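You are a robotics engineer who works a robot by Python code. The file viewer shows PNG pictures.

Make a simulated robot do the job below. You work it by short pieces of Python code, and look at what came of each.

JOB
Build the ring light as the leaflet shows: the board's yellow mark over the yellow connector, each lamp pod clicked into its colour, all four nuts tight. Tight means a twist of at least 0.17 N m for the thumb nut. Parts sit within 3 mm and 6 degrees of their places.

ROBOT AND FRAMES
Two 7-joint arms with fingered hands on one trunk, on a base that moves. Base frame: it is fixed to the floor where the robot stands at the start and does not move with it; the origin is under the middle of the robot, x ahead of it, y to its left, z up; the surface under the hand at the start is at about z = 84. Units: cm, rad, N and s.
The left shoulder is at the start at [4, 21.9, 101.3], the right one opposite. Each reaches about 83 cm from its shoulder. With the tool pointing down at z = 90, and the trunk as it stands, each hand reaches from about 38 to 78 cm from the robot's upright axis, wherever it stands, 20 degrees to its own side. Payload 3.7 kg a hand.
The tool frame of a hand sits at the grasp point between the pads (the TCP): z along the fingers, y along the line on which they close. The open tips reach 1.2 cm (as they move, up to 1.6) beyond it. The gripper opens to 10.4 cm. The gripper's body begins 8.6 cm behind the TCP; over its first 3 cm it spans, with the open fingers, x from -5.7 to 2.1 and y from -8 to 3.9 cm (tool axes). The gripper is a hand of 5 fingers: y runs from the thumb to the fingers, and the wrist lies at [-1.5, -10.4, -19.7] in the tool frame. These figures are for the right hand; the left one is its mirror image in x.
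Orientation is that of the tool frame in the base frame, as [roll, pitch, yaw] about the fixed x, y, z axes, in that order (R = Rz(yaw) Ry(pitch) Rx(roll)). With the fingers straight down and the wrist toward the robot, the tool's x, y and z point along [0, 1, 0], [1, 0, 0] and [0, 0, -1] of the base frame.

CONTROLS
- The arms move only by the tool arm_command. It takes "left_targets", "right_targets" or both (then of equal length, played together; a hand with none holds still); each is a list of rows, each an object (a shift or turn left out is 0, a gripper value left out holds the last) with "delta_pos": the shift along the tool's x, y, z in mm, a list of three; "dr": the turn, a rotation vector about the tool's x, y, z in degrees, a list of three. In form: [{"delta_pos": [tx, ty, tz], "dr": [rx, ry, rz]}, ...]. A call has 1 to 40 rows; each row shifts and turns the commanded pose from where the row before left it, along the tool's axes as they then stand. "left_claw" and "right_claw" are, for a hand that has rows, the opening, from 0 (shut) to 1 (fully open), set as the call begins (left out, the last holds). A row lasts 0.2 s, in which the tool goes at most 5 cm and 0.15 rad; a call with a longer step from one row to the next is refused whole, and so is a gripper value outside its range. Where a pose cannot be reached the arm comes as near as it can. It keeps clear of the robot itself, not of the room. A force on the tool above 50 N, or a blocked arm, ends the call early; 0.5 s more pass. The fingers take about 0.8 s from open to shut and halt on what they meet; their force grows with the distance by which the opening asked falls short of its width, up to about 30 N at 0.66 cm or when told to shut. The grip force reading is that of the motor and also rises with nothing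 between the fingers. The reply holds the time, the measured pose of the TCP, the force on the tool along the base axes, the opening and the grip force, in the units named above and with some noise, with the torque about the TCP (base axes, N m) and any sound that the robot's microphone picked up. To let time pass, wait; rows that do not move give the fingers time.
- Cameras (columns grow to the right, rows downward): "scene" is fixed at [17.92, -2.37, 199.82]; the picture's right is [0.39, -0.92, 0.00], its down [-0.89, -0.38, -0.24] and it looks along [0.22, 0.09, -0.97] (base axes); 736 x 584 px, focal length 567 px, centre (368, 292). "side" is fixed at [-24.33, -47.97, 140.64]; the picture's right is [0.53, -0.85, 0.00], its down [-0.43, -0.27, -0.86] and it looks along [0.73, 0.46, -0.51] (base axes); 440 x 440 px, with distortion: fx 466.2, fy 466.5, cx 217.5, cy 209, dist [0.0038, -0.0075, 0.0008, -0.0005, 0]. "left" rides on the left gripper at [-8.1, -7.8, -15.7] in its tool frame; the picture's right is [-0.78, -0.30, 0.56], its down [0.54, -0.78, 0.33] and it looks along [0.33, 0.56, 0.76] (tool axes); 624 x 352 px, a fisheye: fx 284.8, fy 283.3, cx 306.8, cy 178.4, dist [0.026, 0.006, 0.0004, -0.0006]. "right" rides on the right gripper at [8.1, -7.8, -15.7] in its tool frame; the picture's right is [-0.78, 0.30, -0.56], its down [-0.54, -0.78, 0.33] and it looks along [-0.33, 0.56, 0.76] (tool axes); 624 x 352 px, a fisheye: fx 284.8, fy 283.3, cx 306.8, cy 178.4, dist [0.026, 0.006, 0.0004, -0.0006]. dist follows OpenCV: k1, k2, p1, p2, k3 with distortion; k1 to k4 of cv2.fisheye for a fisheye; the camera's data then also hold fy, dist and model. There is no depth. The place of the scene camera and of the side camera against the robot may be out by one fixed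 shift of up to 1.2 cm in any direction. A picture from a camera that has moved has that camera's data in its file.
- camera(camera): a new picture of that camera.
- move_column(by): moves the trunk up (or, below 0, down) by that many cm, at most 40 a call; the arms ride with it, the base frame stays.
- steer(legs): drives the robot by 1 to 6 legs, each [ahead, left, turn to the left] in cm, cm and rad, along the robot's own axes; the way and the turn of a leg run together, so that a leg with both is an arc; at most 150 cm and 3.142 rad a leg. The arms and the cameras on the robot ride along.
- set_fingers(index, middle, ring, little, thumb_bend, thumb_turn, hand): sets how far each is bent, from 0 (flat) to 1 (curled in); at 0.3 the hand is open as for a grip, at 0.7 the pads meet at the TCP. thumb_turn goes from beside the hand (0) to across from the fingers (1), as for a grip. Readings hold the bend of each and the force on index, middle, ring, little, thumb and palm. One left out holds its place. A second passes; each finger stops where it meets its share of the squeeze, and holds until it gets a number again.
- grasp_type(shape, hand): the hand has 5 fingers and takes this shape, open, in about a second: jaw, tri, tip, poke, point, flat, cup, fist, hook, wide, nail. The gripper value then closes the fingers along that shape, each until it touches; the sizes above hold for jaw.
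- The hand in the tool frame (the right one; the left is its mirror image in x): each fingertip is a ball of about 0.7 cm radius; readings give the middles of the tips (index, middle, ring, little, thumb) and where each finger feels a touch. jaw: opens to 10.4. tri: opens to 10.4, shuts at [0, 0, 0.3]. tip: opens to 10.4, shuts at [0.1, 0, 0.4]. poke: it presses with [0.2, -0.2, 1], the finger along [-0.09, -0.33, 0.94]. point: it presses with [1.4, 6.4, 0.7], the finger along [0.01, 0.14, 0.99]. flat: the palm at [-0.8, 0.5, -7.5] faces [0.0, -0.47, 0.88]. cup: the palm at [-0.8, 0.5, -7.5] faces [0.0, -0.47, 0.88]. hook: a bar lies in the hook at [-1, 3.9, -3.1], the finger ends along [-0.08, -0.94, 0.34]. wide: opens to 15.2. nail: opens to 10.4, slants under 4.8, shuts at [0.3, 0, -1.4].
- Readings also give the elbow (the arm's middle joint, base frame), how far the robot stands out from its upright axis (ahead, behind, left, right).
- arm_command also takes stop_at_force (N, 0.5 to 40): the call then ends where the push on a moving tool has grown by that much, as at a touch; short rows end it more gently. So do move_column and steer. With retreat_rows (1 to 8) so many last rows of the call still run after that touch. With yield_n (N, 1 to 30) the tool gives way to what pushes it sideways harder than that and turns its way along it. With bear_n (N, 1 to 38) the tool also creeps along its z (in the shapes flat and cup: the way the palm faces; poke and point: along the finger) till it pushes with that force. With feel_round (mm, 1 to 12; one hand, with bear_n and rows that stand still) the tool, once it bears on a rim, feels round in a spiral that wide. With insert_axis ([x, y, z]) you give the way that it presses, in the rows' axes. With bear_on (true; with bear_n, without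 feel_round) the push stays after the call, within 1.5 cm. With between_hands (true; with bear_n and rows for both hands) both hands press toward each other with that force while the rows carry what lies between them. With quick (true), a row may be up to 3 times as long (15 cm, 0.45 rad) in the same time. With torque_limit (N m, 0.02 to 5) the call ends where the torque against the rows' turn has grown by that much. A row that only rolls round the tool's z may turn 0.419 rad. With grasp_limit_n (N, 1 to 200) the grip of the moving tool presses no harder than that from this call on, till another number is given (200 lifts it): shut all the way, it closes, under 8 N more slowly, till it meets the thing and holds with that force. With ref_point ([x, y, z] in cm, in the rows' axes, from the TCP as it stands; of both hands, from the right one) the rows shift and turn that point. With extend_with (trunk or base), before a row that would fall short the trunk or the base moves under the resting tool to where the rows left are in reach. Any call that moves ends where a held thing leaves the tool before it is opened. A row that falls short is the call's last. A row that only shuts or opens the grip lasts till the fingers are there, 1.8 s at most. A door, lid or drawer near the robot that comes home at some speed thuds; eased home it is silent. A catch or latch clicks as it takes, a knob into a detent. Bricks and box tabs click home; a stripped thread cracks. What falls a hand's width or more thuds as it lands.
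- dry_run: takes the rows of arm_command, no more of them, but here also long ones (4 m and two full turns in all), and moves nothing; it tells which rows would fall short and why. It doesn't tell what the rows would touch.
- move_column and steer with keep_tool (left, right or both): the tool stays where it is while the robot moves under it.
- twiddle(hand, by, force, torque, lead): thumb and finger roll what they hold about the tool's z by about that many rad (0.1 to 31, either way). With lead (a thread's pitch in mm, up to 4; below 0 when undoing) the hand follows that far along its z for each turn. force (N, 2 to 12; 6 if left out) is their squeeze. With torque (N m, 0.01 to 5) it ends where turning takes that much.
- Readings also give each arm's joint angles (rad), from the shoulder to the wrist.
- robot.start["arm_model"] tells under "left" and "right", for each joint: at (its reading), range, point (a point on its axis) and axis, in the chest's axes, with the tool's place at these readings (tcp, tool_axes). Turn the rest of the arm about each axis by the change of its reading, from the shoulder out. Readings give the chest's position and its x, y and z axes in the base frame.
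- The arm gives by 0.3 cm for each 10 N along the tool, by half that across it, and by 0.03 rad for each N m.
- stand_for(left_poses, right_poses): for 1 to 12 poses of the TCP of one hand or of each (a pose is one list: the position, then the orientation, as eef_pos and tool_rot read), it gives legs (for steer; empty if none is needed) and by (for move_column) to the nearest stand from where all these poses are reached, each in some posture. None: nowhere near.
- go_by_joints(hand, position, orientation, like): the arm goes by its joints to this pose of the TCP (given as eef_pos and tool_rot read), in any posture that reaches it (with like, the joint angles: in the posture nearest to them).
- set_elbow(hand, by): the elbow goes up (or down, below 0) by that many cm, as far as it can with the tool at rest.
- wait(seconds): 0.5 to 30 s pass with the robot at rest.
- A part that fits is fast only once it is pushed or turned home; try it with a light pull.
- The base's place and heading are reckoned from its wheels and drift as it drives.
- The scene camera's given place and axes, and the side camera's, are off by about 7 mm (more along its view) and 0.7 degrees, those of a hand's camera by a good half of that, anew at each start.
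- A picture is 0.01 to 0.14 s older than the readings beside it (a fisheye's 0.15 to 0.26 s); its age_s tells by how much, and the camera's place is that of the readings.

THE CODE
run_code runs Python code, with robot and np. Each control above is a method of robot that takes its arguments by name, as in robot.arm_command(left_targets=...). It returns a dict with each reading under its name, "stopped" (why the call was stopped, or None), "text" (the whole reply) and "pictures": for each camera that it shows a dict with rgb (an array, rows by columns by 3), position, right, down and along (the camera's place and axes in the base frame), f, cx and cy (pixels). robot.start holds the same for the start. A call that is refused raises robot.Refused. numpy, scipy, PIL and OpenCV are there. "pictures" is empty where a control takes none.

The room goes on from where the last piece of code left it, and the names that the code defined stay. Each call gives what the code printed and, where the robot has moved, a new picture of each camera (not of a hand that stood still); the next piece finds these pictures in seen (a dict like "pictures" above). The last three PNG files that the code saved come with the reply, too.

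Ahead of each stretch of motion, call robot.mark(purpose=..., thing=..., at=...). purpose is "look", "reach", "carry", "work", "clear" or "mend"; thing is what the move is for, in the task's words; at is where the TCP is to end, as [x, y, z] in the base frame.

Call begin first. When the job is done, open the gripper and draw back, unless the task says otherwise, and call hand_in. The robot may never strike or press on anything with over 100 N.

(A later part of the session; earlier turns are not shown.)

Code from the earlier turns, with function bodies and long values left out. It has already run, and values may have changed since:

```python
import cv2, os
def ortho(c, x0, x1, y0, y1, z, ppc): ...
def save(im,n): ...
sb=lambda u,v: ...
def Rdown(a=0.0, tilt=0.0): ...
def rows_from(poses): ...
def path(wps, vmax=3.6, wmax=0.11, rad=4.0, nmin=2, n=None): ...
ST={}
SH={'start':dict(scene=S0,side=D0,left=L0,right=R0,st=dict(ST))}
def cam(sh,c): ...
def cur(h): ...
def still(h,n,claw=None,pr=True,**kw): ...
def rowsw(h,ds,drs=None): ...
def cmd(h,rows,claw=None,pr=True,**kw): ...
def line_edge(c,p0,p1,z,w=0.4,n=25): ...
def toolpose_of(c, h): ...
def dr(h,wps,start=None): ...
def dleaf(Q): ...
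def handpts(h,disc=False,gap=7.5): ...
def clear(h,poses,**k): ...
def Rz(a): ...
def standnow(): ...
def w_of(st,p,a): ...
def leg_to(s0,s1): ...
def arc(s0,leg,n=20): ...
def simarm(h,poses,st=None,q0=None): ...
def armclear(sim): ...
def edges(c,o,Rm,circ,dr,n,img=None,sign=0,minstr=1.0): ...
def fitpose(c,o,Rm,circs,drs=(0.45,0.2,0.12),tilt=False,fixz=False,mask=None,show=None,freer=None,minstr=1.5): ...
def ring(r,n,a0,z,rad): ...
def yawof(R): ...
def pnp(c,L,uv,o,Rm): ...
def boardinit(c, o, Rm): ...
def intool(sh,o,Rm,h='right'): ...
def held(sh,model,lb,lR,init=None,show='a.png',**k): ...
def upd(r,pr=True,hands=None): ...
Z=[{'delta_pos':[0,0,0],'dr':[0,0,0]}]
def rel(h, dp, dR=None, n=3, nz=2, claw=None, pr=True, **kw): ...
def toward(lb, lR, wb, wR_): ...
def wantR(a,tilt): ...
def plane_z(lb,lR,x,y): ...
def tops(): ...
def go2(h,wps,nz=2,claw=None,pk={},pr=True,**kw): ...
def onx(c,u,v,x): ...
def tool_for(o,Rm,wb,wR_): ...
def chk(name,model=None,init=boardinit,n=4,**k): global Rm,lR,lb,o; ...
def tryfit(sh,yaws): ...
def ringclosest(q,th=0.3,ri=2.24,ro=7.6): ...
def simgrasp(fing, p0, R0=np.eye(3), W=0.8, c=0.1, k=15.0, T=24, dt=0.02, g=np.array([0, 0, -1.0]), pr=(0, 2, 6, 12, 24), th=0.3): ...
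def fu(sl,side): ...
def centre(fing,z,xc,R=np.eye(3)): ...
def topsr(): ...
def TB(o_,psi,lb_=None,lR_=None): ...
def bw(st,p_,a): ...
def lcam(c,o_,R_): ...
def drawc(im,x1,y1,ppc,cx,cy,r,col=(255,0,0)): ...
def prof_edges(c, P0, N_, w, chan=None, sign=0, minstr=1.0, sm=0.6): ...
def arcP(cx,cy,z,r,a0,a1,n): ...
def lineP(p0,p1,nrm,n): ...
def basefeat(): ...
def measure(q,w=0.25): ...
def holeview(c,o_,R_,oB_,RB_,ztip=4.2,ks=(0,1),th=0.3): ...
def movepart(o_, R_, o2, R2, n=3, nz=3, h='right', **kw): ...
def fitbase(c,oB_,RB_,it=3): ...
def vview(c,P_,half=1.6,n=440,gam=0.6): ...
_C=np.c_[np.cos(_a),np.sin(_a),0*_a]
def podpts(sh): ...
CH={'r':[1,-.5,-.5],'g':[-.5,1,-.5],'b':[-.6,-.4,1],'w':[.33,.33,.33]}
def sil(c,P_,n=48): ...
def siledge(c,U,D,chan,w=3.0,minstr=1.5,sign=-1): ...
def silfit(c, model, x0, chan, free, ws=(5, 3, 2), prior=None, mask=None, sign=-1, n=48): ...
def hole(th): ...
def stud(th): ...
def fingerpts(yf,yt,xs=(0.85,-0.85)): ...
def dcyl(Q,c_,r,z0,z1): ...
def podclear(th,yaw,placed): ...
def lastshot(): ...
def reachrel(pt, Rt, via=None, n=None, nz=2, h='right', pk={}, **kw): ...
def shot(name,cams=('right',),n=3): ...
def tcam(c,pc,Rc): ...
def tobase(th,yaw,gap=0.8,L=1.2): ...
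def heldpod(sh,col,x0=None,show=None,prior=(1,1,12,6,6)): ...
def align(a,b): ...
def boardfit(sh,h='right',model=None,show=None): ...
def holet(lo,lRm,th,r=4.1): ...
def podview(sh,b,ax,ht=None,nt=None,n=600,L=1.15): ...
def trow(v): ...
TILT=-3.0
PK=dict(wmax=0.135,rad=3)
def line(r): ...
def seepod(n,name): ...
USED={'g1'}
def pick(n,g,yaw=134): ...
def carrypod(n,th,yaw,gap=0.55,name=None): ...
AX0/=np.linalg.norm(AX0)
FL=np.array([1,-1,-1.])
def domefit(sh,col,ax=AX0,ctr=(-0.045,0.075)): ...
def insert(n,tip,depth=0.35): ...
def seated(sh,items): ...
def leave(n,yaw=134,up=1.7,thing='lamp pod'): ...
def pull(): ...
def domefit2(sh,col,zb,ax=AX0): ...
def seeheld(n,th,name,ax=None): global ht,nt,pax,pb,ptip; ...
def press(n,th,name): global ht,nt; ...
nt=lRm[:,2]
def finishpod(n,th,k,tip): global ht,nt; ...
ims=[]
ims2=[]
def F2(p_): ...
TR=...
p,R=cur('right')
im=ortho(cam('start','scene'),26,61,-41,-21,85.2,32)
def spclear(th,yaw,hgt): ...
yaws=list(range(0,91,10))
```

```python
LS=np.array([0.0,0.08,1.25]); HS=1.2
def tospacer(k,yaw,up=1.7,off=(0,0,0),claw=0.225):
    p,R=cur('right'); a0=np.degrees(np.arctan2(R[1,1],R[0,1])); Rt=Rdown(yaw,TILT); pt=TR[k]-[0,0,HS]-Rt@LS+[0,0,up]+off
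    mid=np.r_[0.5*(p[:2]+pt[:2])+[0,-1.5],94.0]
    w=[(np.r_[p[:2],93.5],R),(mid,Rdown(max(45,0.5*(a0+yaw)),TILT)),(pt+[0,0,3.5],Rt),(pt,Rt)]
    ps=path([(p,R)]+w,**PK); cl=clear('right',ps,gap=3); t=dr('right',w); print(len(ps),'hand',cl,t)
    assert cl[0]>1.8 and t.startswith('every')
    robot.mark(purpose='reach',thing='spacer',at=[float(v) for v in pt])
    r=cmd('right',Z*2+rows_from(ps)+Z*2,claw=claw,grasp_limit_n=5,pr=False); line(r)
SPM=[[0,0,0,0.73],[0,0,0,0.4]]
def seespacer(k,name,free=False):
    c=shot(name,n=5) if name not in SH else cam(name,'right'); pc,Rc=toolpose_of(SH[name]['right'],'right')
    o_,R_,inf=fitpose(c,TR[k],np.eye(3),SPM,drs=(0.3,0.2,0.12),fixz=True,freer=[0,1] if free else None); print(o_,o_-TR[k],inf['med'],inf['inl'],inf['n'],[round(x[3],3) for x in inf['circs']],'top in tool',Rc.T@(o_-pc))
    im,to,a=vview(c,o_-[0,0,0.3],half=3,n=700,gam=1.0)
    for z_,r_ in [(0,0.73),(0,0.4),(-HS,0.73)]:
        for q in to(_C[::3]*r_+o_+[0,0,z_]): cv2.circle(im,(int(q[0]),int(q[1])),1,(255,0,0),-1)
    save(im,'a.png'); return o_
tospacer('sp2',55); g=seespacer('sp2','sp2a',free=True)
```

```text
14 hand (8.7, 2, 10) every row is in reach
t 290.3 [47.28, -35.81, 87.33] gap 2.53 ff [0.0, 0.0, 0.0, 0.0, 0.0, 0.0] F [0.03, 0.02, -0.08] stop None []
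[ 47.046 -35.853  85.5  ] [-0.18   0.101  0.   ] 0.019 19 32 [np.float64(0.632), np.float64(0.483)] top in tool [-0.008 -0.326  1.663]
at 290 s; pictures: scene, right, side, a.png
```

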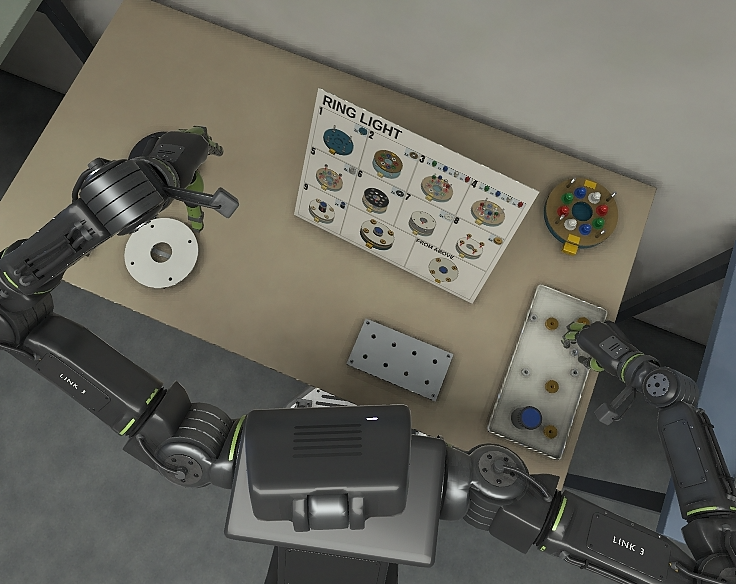

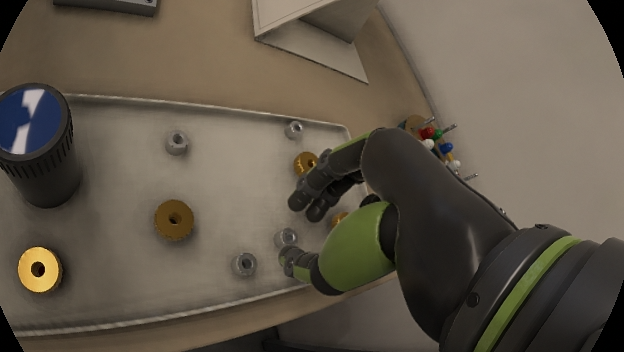

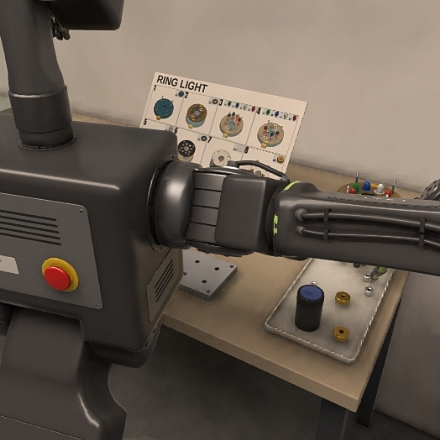

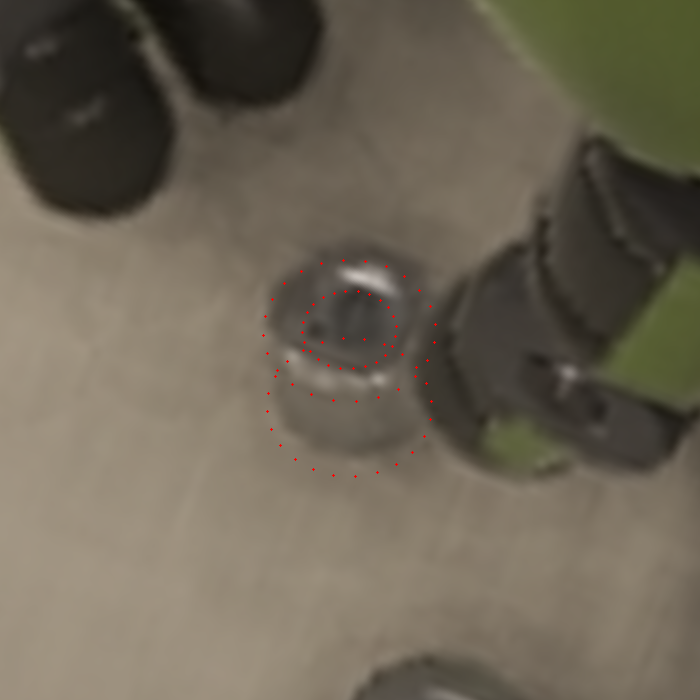

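```python
def sppts(r=0.72,h=HS,ch=0.06): return np.vstack([_C*(r-ch),_C*r-[0,0,ch],_C*r-[0,0,h-ch],_C*(r-ch)-[0,0,h]])
def handmask(sh):
    im=SH[sh]['right']['rgb'].astype(int); v=im.mean(2); m=(v<52)|((im[...,1]-im[...,2]>30)&(im[...,1]>im[...,0]))
    return cv2.dilate(cv2.morphologyEx(m.astype(np.uint8),cv2.MORPH_OPEN,np.ones((5,5),np.uint8)),np.ones((5,5),np.uint8))>0
def fitsp(sh,x0,free=(0,1),n=420):
    c=cam(sh,'right'); x,inf=silfit(c,lambda x:sppts(x[3],x[4])+x[:3],np.r_[x0,0.72,HS],CH['w'],free,ws=(4,2.5,2),mask=handmask(sh),sign=1)
    im,to,a=vview(c,x[:3]-[0,0,0.4],half=1.8,n=n,gam=1.0); im=np.ascontiguousarray(np.clip(im*1.5,0,255).astype(np.uint8))
    for z_,r_ in [(0,x[3]),(0,0.4),(-x[4],x[3])]:
        for q in to(_C[::3]*r_+x[:3]+[0,0,z_]): cv2.circle(im,(int(q[0]),int(q[1])),1,(255,0,0),-1)
    print(x,'off',x[:2]-x0[:2],inf['med'],inf['inl'],inf['n'],'view %.0f'%a); return x,im
ims=[fitsp('sp2a',TR[k],free=(0,1,3),n=360)[1] for k in ('sp1','sp2','sp3','sp4')]
save(np.hstack(ims),'a.png')
```

```text
[ 50.771 -26.083  85.5     0.804   1.2  ] off [0.092 0.136] 0.19 27 39 view 48
[ 47.251 -35.875  85.5     0.758   1.2  ] off [0.025 0.079] 0.16 35 42 view 34
[ 43.433 -37.236  85.5     0.772   1.2  ] off [-0.007  0.131] 0.11 39 47 view 25
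[ 39.605 -28.272  85.5     0.554   1.2  ] off [-0.104  0.079] 0.23 29 42 view 31
at 290 s; pictures: a.png
```

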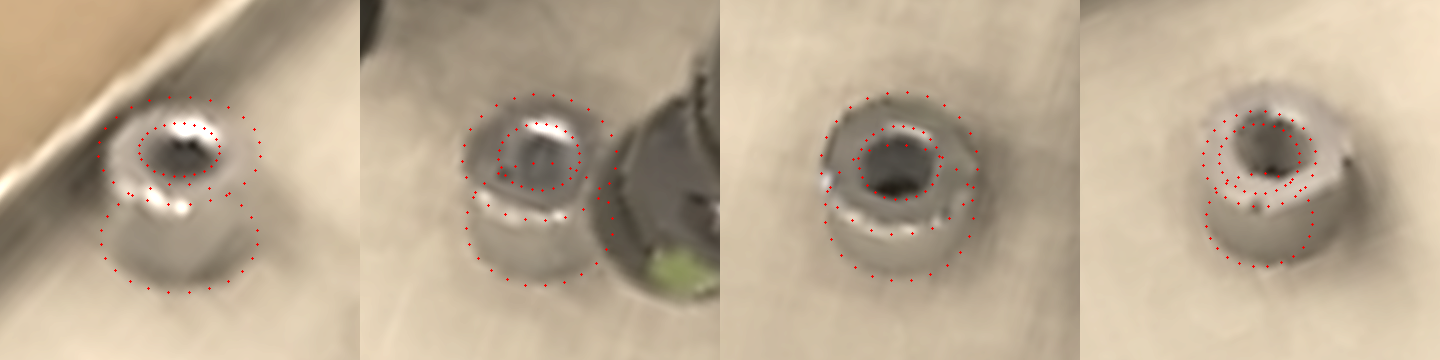

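```python
def picksp(g,yaw,off=(0,0,0),lim=5):
    Rt=Rdown(yaw,TILT); pt=g-[0,0,HS]-Rt@LS+off
    robot.mark(purpose='reach',thing='spacer',at=[float(v) for v in pt])
    r=reachrel(pt,Rt,via=[(pt+[0,0,0.8],Rt)],n=4,nz=0,pk=dict(rad=0.5),pr=False,stop_at_force=2.0); line(r); print(r.get('right_touch'))
    if r['stopped'] is not None or r['right_finger forces'][4]>0.5:
        r=cmd('right',rowsw('right',[[0,0,0.15]])+Z*3,claw=0.0,grasp_limit_n=lim,pr=False)
    else: r=still('right',4,claw=0.0,grasp_limit_n=lim,pr=False)
    line(r); print(r.get('right_touch'))
def spview(sh,top,ax=AX0,n=600,extra=None,half=2.2):
    c=cam(sh,'right'); pc,Rc=toolpose_of(SH[sh]['right'],'right'); q=tcam(c,pc,Rc); Rr=align(np.array([0,0,1.]),-ax*FL)
    im,to,a=vview(q,[0,-0.1,-0.8],half=half,n=n,gam=0.6)
    for z_,r_ in [(0,0.76),(0,0.4),(-HS,0.76)]:
        for u in to((_C[::3]*r_+[0,0,z_])@Rr.T+top*FL): cv2.circle(im,(int(u[0]),int(u[1])),1,(255,0,0),-1)
    for P_,col in (extra or []):
        for u in to(P_*FL): cv2.circle(im,(int(u[0]),int(u[1])),1,col,-1)
    return im
picksp(np.array([47.25,-35.875,85.5]),55); ZP=ST['right_eef_pos'][2]
shot('sp2b',n=4); save(spview('sp2b',np.array([0,0.1,ZP-85.5-0.05])),'a.png')
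```

```text
t 292.1 [47.18, -36.07, 85.72] gap 2.24 ff [0.0, 0.1, 0.1, 0.0, 2.3, 0.1] F [-0.4, -0.3, 2.4] stop stopped in row 4 (right hand): the force on the tool changed by as much as was asked; the commanded pose now lies on the row's line, as far along as the tool got []
[None, None, None, None, [0.27, -2.27, 1.17]]
t 293.4 [47.1, -36.15, 85.72] gap 0.67 ff [1.4, 2.0, 0.0, 0.1, 3.3, 0.0] F [-0.04, 0.29, 0.14] stop None []
[[0.51, 0.68, 0.37], [-0.52, 0.54, 0.43], None, None, [-0.02, -0.57, 0.3]]
at 293 s; pictures: scene, right, side, a.png
```

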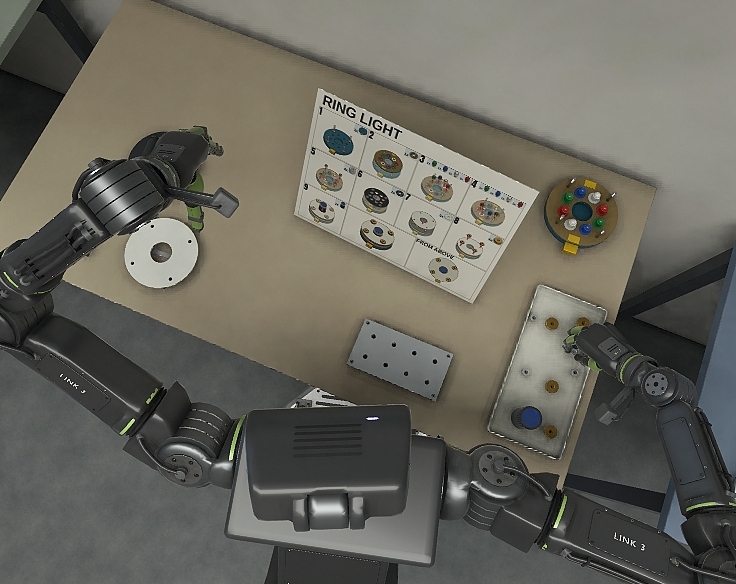

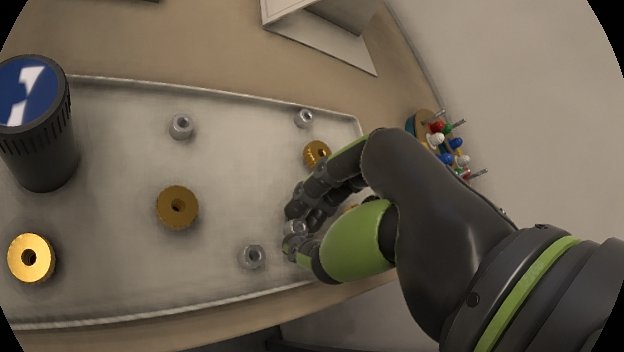

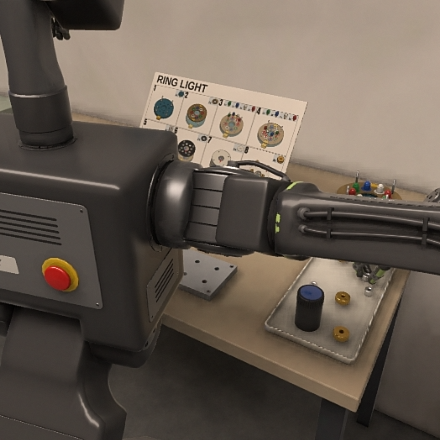

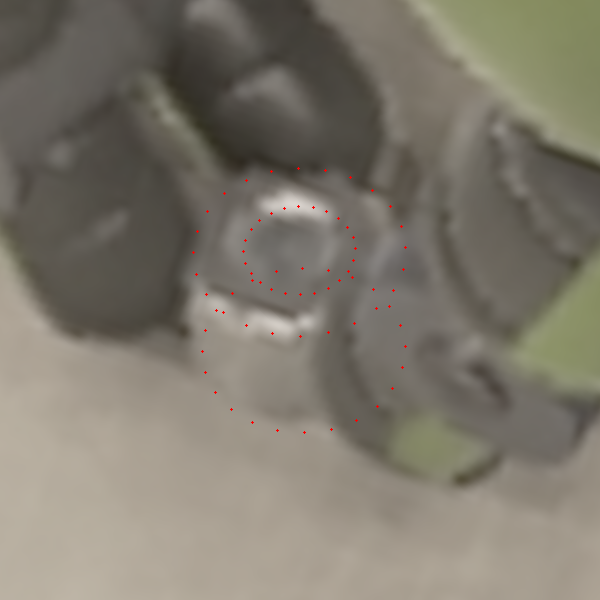

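```python
p,R=cur('right'); robot.mark(purpose='carry',thing='spacer',at=[float(v) for v in p+[0,0,2]])
r=cmd('right',rowsw('right',[[0,0,d] for d in (0.25,0.5,0.6,0.65)]),pr=False); line(r); print(r.get('right_touch'),r['right_fingertips'])
shot('sp2c',n=5); T0=np.array([0.04,0.16,0.12]); save(np.hstack([spview('sp2b',T0),spview('sp2c',T0)]),'a.png')
```

```text
t 294.7 [47.02, -36.24, 87.85] gap 0.69 ff [2.2, 3.3, 0.1, 0.0, 4.2, 0.0] F [-0.4, 0.0, -0.7] stop None []
[[0.49, 0.66, 0.39], [-0.52, 0.59, 0.28], None, None, [0.01, -0.59, 0.3]] [[0.9, 1.07, 0.4], [-0.77, 1.02, 0.36], [-2.53, -0.49, -6.38], [-3.61, -0.63, -6.78], [-0.02, -1.05, 0.34]]
at 295 s; pictures: scene, right, side, a.png
```

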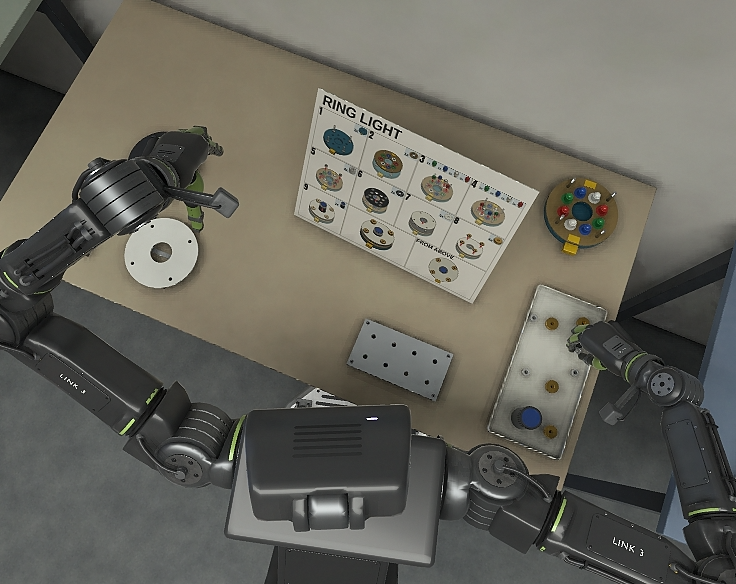

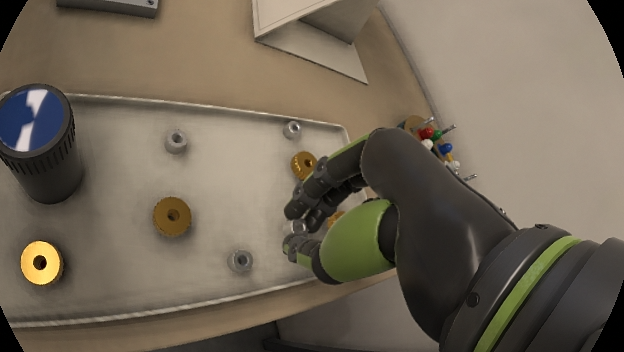

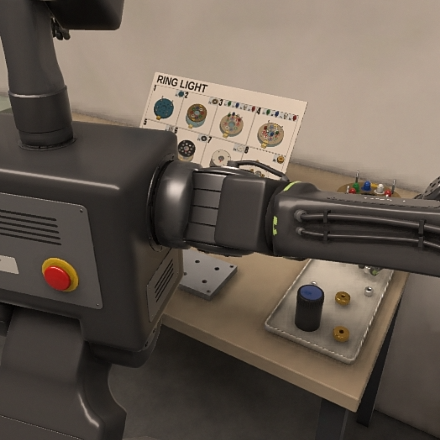

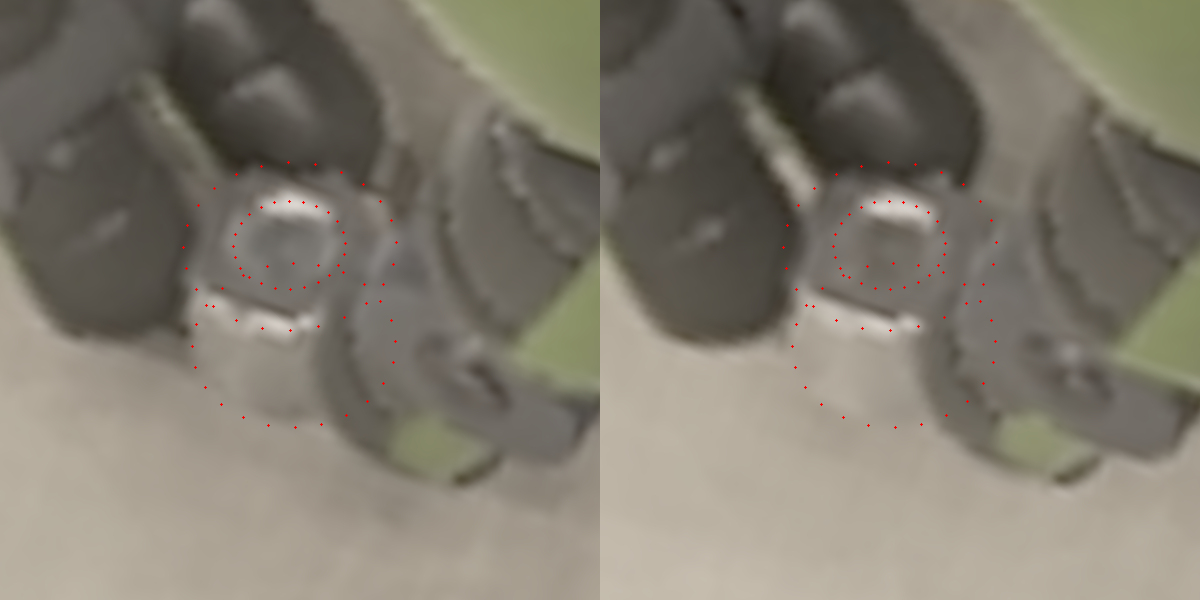

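```python
def studview(sh,ks=(45,135,225,315),zt=3.9):
    c=cam(sh,'right'); pc,Rc=toolpose_of(SH[sh]['right'],'right'); lo,lRm=boardfit(sh); q=lcam(c,pc+Rc@lo,Rc@lRm); ims=[]
    for th in ks:
        g=holet(np.zeros(3),np.eye(3),th,6.2)+[0,0,zt]; im,to,a=vview(q,g,half=1.0,n=300)
        for u in to(np.vstack([_C[::4]*0.3+g,_C[::4]*0.3+g-[0,0,1.0]])): cv2.circle(im,(int(u[0]),int(u[1])),1,(255,0,0),-1)
        ims.append(im)
    return np.hstack(ims)
save(np.vstack([studview('pod1d'),studview('pod2b')]),'b.png')
def carrysp(th,yaw,bot,gap=0.6,thing='spacer'):
    Rt=Rdown(yaw,TILT); pt=stud(th)+[0,0,3.9+gap]-Rt@bot; p,R=cur('right'); a0=np.degrees(np.arctan2(R[1,1],R[0,1]))%360
    mid=np.r_[0.5*(p[:2]+pt[:2])+[0,-1.5],94.8]
    w=[(np.r_[p[:2],91],R),(mid,Rdown(max(45,0.5*(a0+yaw)),TILT)),(pt+[0,0,2.5],Rt),(pt,Rt)]
    ps=path([(p,R)]+w,**PK); cl=clear('right',ps,gap=2); t=dr('right',w); print(len(ps),'hand',cl,t)
    assert cl[0]>2.5 and t.startswith('every')
    robot.mark(purpose='carry',thing=thing,at=[float(v) for v in pt])
    r=cmd('right',rows_from(ps)+Z*2,pr=False); line(r); print(r.get('right_touch'))
def seestud(name,th,top,ax=AX0,H=HS,zt=3.9):
    global st_,nt,sb
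    if name not in SH: shot(name,n=4)
    lo,lRm=boardfit(name); nt=lRm[:,2]; st_=holet(lo,lRm,th,6.2)+zt*nt; sb=top+H*ax
    print('stud tip',st_,nt,'miss',(st_-sb)-nt*((st_-sb)@nt),'height %.2f'%((sb-st_)@nt))
    Rr=align(np.array([0,0,-1.]),nt); save(spview(name,top,ax,extra=[(_C[::3]*0.3@Rr.T+st_,(0,255,0)),(_C[::3]*0.3@Rr.T+st_-nt,(0,255,0))]),'a.png')
carrysp(315,33,T0+HS*AX0); seestud('sp2d',315,T0)
```

```text
board [ 75.857 -28.437  86.211] yaw 1.39 [0.005 0.    1.   ] 0.011 269 / 291
board [ 76.063 -28.228  86.232] yaw 1.19 [0.005 0.001 1.   ] 0.012 290 / 329
15 hand (13.8, 12, 10) every row is in reach
t 298.8 [80.63, -32.78, 91.94] gap 0.7 ff [2.1, 3.7, 0.0, 0.1, 4.5, 0.0] F [-0.11, -0.05, 0.02] stop None []
[[0.43, 0.68, 0.38], [-0.47, 0.54, 0.42], None, None, [0.01, -0.59, 0.27]]
board [ 76.117 -28.212  86.306] yaw 2.09 [ 0.006 -0.004  1.   ] 0.012 301 / 336
stud tip [0.122 0.015 1.779] [-0.     0.053 -0.999] miss [ 0.058 -0.054 -0.003] height 0.46
at 299 s; pictures: scene, right, side, b.png, a.png
```

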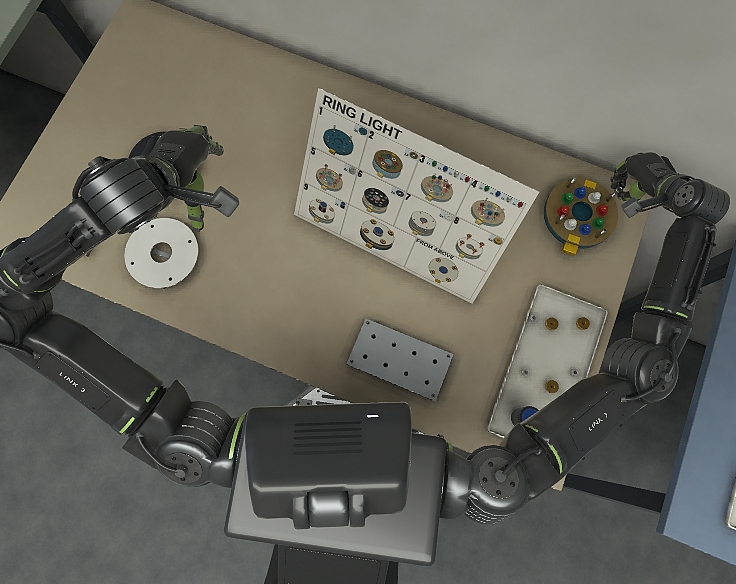

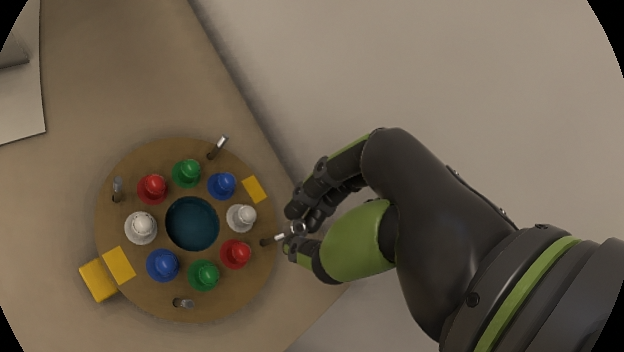

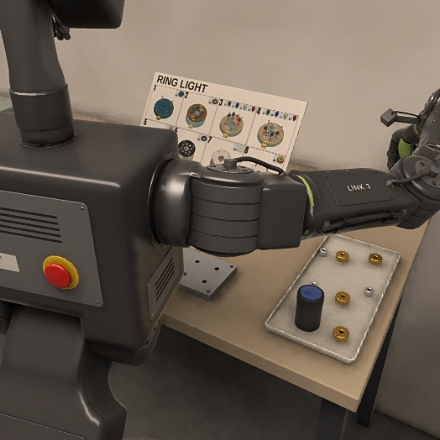

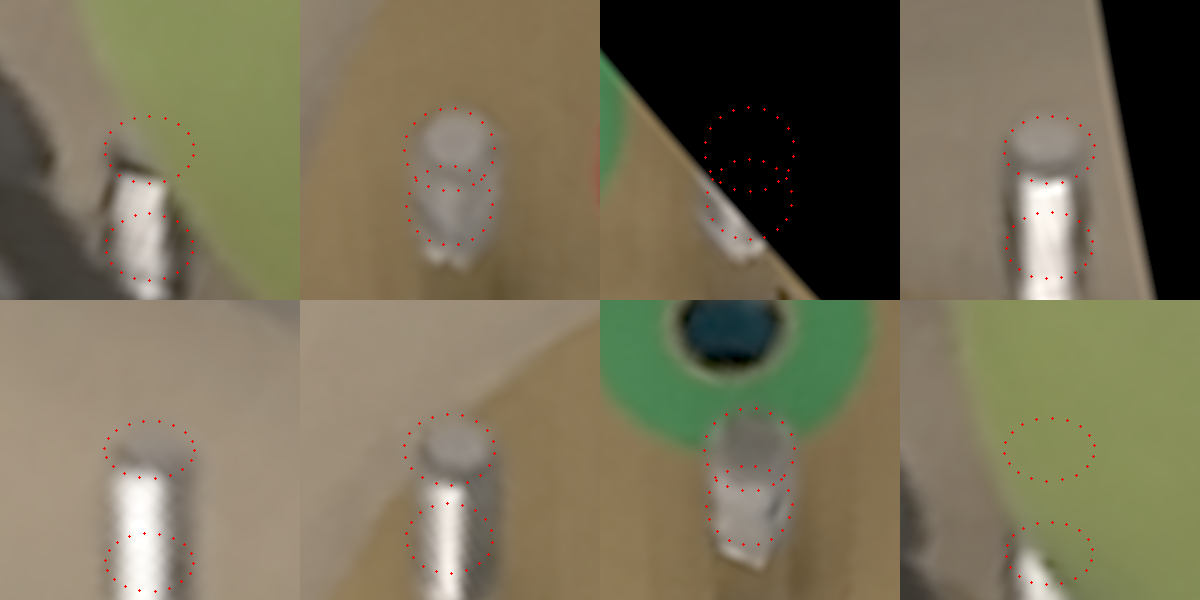

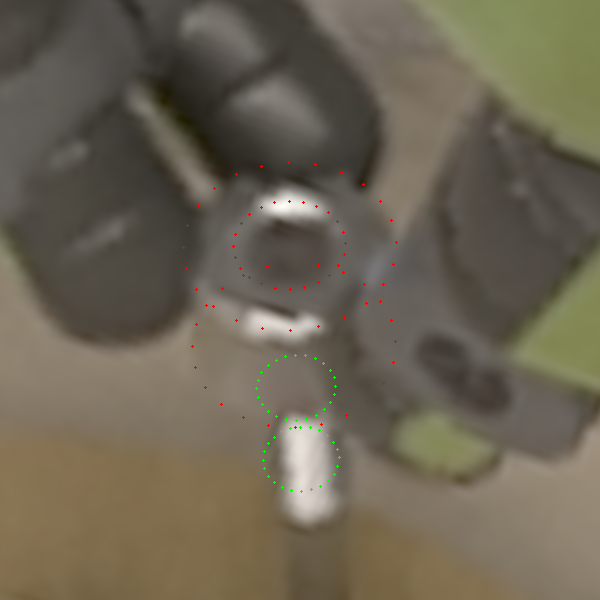

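```python
def slideon(rest,thing='spacer',f=2.0):
    miss=(st_-sb)-nt*((st_-sb)@nt); hgt=(sb-st_)@nt; p,R=cur('right'); tot=hgt+3.9-rest
    robot.mark(purpose='carry',thing=thing,at=[float(v) for v in p+R@(miss-nt*tot)])
    d1=max(hgt-0.25,0); rows=[trow(miss*0.5-nt*d1*0.5)]*2+[trow(-nt*0.2)]*3; left=tot-d1-0.6; n=int(np.ceil(left/0.5)); rows+=[trow(-nt*left/n)]*n
    z0=p[2]; r=cmd('right',rows,stop_at_force=f,pr=False); line(r); on=z0-r['right_eef_pos'][2]-hgt; print('on the stud by %.2f'%on); return on
on=slideon(0.25)
shot('sp2e',n=2); seestud('sp2e',315,T0)
```

```text
t 301.7 [80.72, -32.71, 87.78] gap 0.7 ff [2.1, 3.8, 0.0, 0.0, 4.7, 0.1] F [-0.2, -0.4, -0.5] stop None []
on the stud by 3.70
board [ 76.188 -28.066  86.191] yaw 1.99 [ 0.005 -0.002  1.   ] 0.012 294 / 335
stud tip [ 0.17   0.225 -2.368] [-0.     0.054 -0.999] miss [ 0.106 -0.068 -0.004] height -3.69
at 302 s; pictures: scene, right, side, a.png
```

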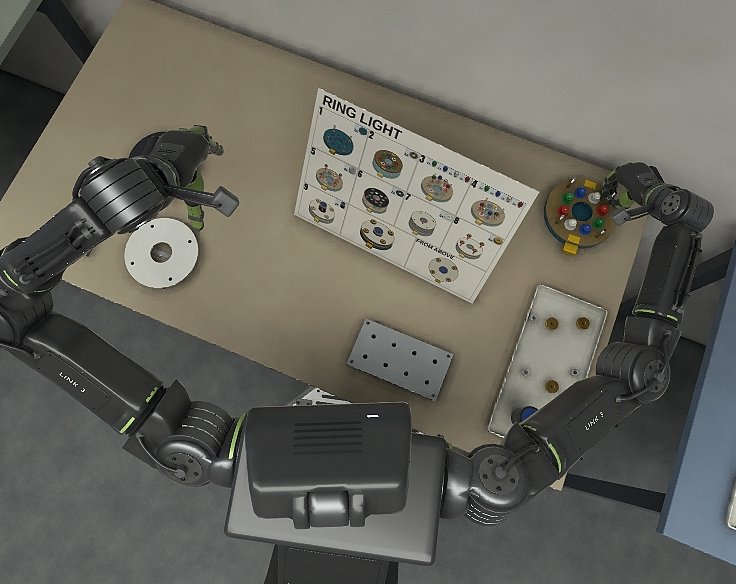

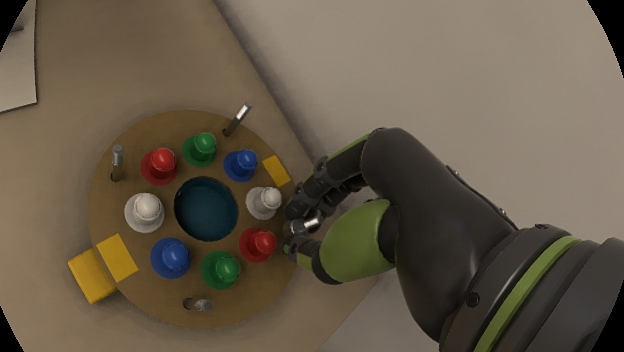

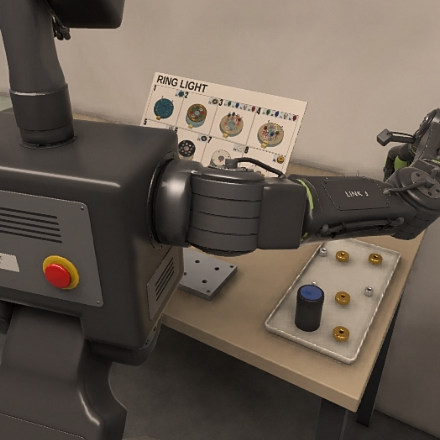

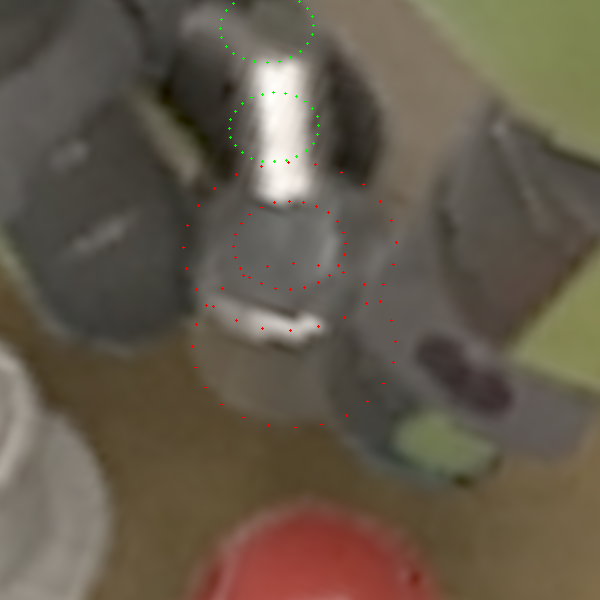

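```python
for k in TR: TR[k]=TR[k]+[0.02,0.1,0]
LS=np.array([0.0,0.08,1.36])
tospacer('sp3',42); shot('sp3a',n=5); x,im=fitsp('sp3a',TR['sp3'],free=(0,1,3),n=500); save(im,'a.png')
```

```text
17 hand (14.1, 3, 10) every row is in reach
t 307.2 [43.52, -37.27, 87.3] gap 2.37 ff [0.0, 0.0, 0.1, 0.1, 0.1, 0.1] F [0.03, 0.09, -0.09] stop None []
[ 43.407 -37.386  85.5     0.772   1.2  ] off [-0.053 -0.118] 0.2 35 43 view 34
at 307 s; pictures: scene, right, side, a.png
```

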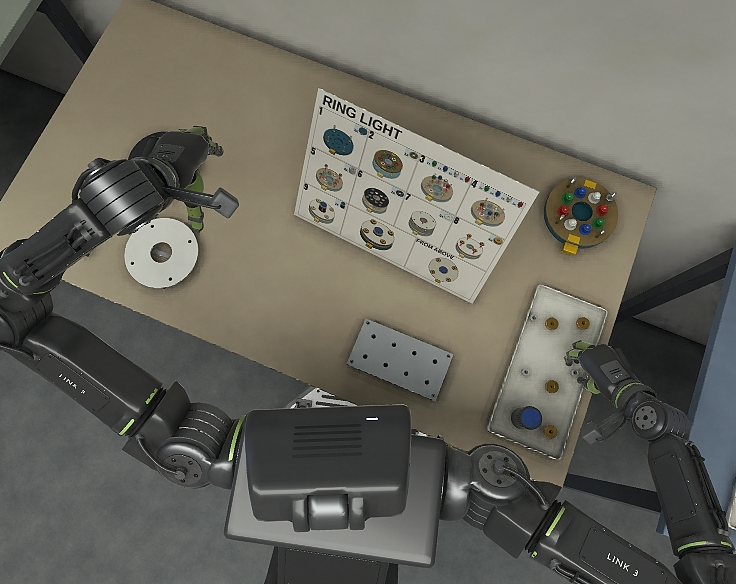

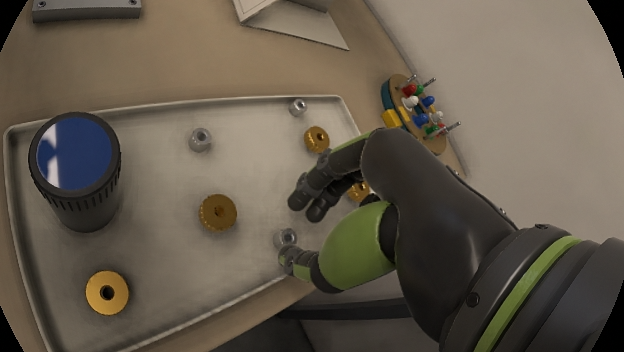

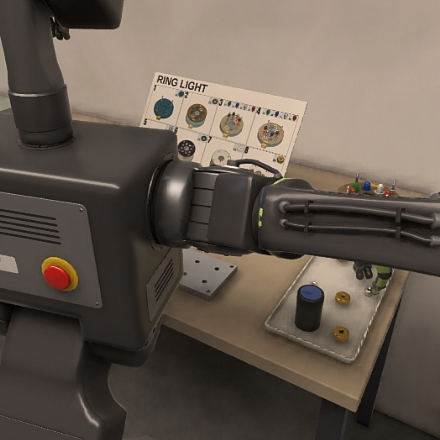

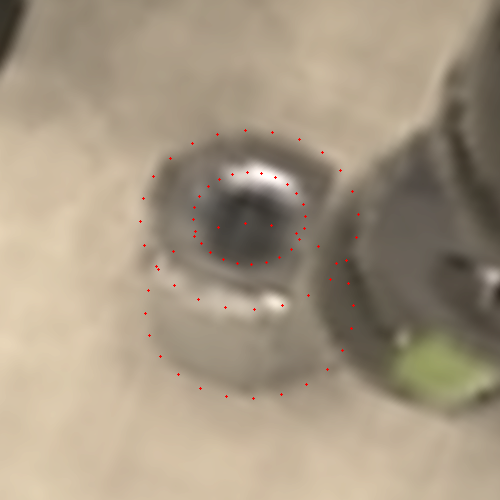

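```python
LS=np.array([0.0,0.08,1.3])
picksp(x[:3],42,off=[0,0.2,0]); ZP=ST['right_eef_pos'][2]; ff=ST['right_finger forces']; shot('sp3b',n=3)
if min(ff[0],ff[1])>0.8 and ZP<85.8:
    carrysp(45,47,T0+HS*AX0); seestud('sp3d',45,T0)
else: save(spview('sp3b',T0),'a.png')
```

```text
t 309.0 [43.12, -37.34, 85.67] gap 2.37 ff [0.0, 0.1, 0.0, 0.0, 1.3, 0.0] F [0.6, 0.0, -0.1] stop stopped in row 4 (right hand): the force on the tool changed by as much as was asked; the commanded pose now lies on the row's line, as far along as the tool got []
[None, None, None, None, [0.47, -2.34, 1.17]]
t 310.2 [43.27, -37.37, 85.95] gap 0.7 ff [0.2, 1.6, 0.0, 0.0, 1.8, 0.1] F [-0.15, 0.1, 0.13] stop None []
[None, [-0.67, 0.7, 0.34], None, None, [-0.09, -0.55, 0.32]]
at 310 s; pictures: scene, right, side, a.png
```

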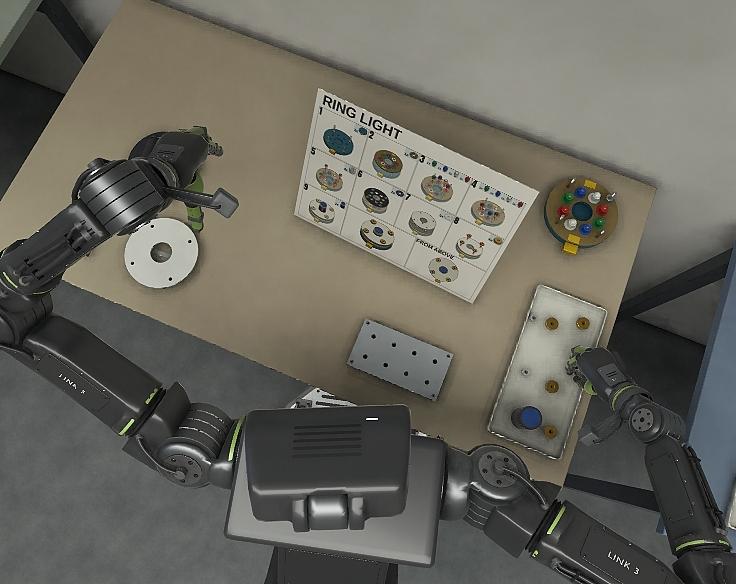

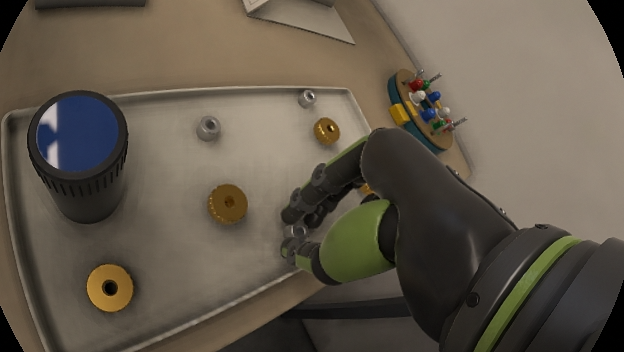

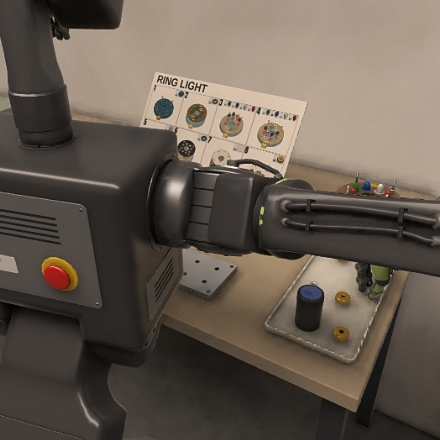

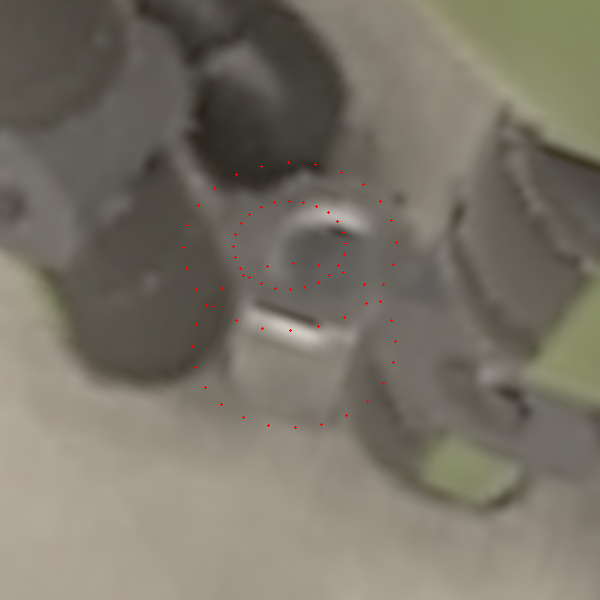

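```python
print(ST['right_fingertips'])
p,R=cur('right'); robot.mark(purpose='mend',thing='spacer',at=[float(v) for v in p-[0,0,0.25]])
r=cmd('right',Z*1+rowsw('right',[[0.03,0.0,-0.1],[0.02,0,-0.1]])+Z*2,claw=0.17,pr=False); line(r); print(r.get('right_touch'),r['right_fingertips'])
shot('sp3c',n=4); x,im=fitsp('sp3c',x[:3],free=(0,1),n=600); pc,Rc=toolpose_of(SH['sp3c']['right'],'right'); print(Rc.T@(x[:3]-pc)); save(np.hstack([im,spview('sp3c',T0)]),'a.png')
```

```text
[[0.84, 0.55, 0.31], [-0.91, 1.35, 0.35], [-2.53, -0.71, -5.48], [-3.62, -0.88, -6.19], [0.01, -1.28, 0.28]]
t 311.9 [43.28, -37.23, 85.83] gap 1.71 ff [0.0, 0.0, 0.0, 0.1, 0.0, 0.0] F [0.32, -0.05, -0.34] stop None []
None [[0.8, 1.5, 0.33], [-0.88, 1.61, 0.44], [-2.47, -0.72, -5.67], [-3.58, -0.8, -6.22], [0.13, -1.68, 0.25]]
[ 43.089 -37.642  85.5     0.72    1.2  ] off [-0.318 -0.256] 0.61 15 37 view 36
[-0.258 -0.408  0.29 ]
at 312 s; pictures: scene, right, side, a.png
```

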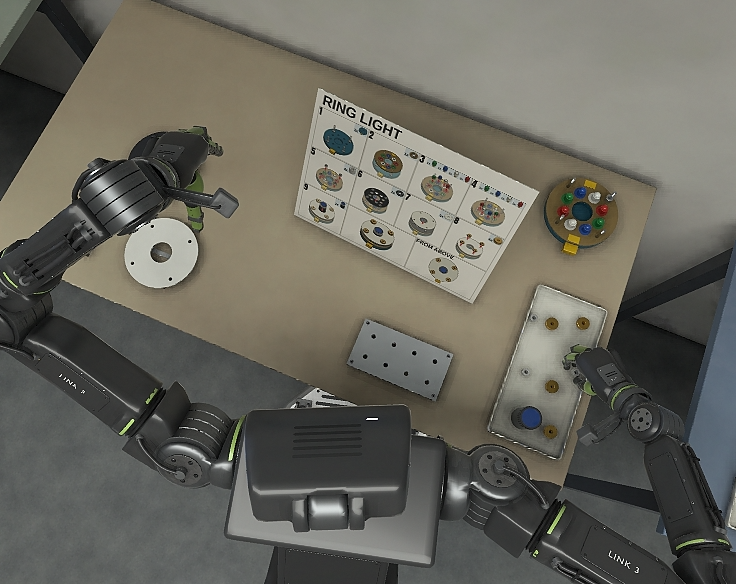

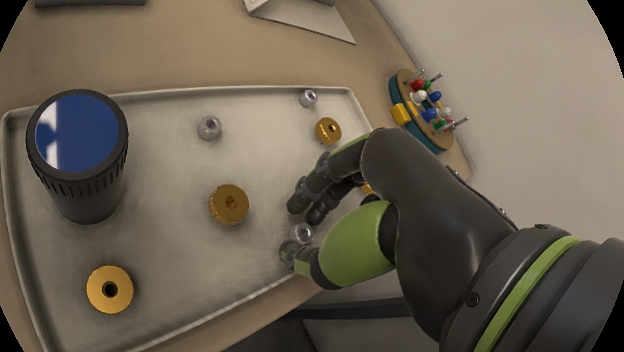

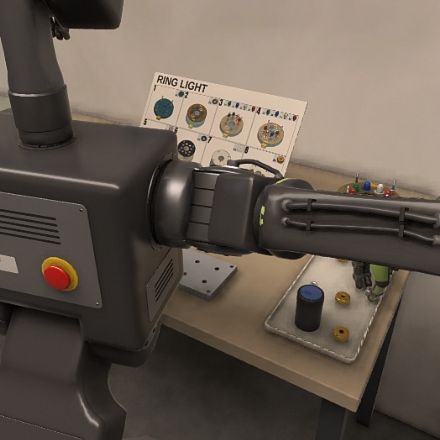

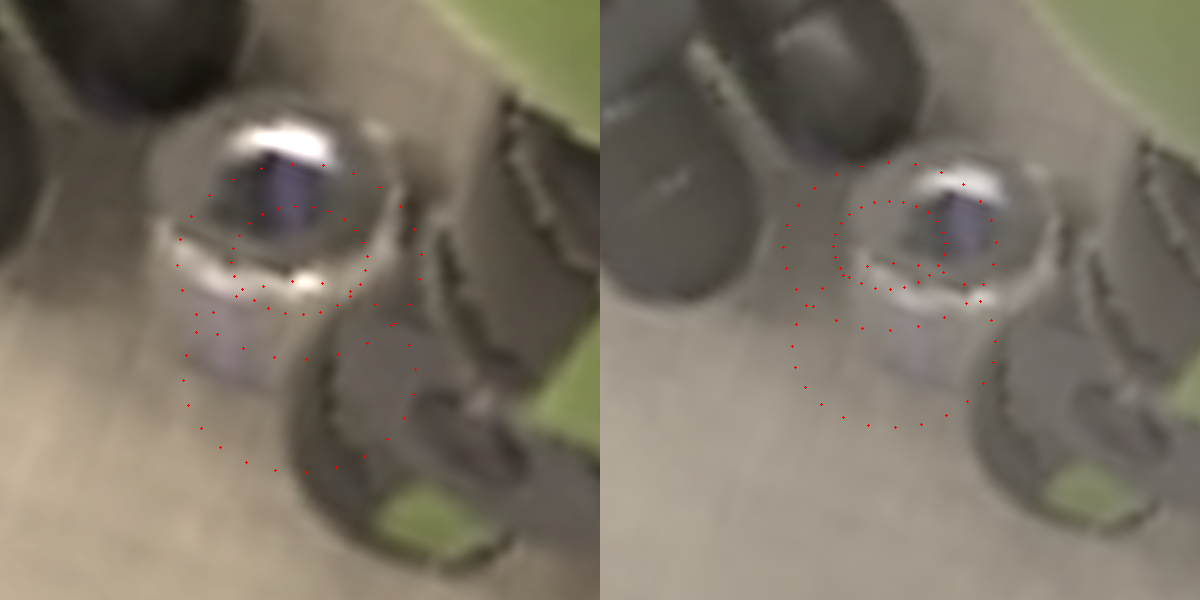

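```python
p,R=cur('right'); d=np.array([-0.48,-0.03,0.13]); robot.mark(purpose='mend',thing='spacer',at=[float(v) for v in p+R@d])
r=cmd('right',[trow(d/2)]*2,pr=False); line(r); print(r.get('right_touch'))
r=still('right',3,claw=0.0,grasp_limit_n=5,pr=False); line(r); print(r.get('right_touch'),r['right_fingertips'])
shot('sp3e',n=4); save(spview('sp3e',T0),'a.png')
```

```text
t 312.7 [43.5, -37.7, 85.74] gap 1.74 ff [0.0, 0.1, 0.1, 0.0, 1.1, 0.0] F [-0.9, 0.5, 1.9] stop None []
[None, None, None, None, [0.44, -1.89, 1.17]]
t 314.2 [43.54, -37.75, 85.72] gap 0.71 ff [2.6, 2.2, 0.1, 0.1, 5.1, 0.1] F [-0.66, -0.04, 1.57] stop None []
[[0.62, 0.6, 0.39], [-0.54, 0.58, 0.4], None, None, [0.07, -0.77, 0.44]] [[0.86, 1.03, 0.39], [-0.95, 0.9, 0.44], [-2.5, -0.73, -6.15], [-3.66, -0.79, -6.66], [0.02, -1.18, 0.33]]
at 314 s; pictures: scene, right, side, a.png
```

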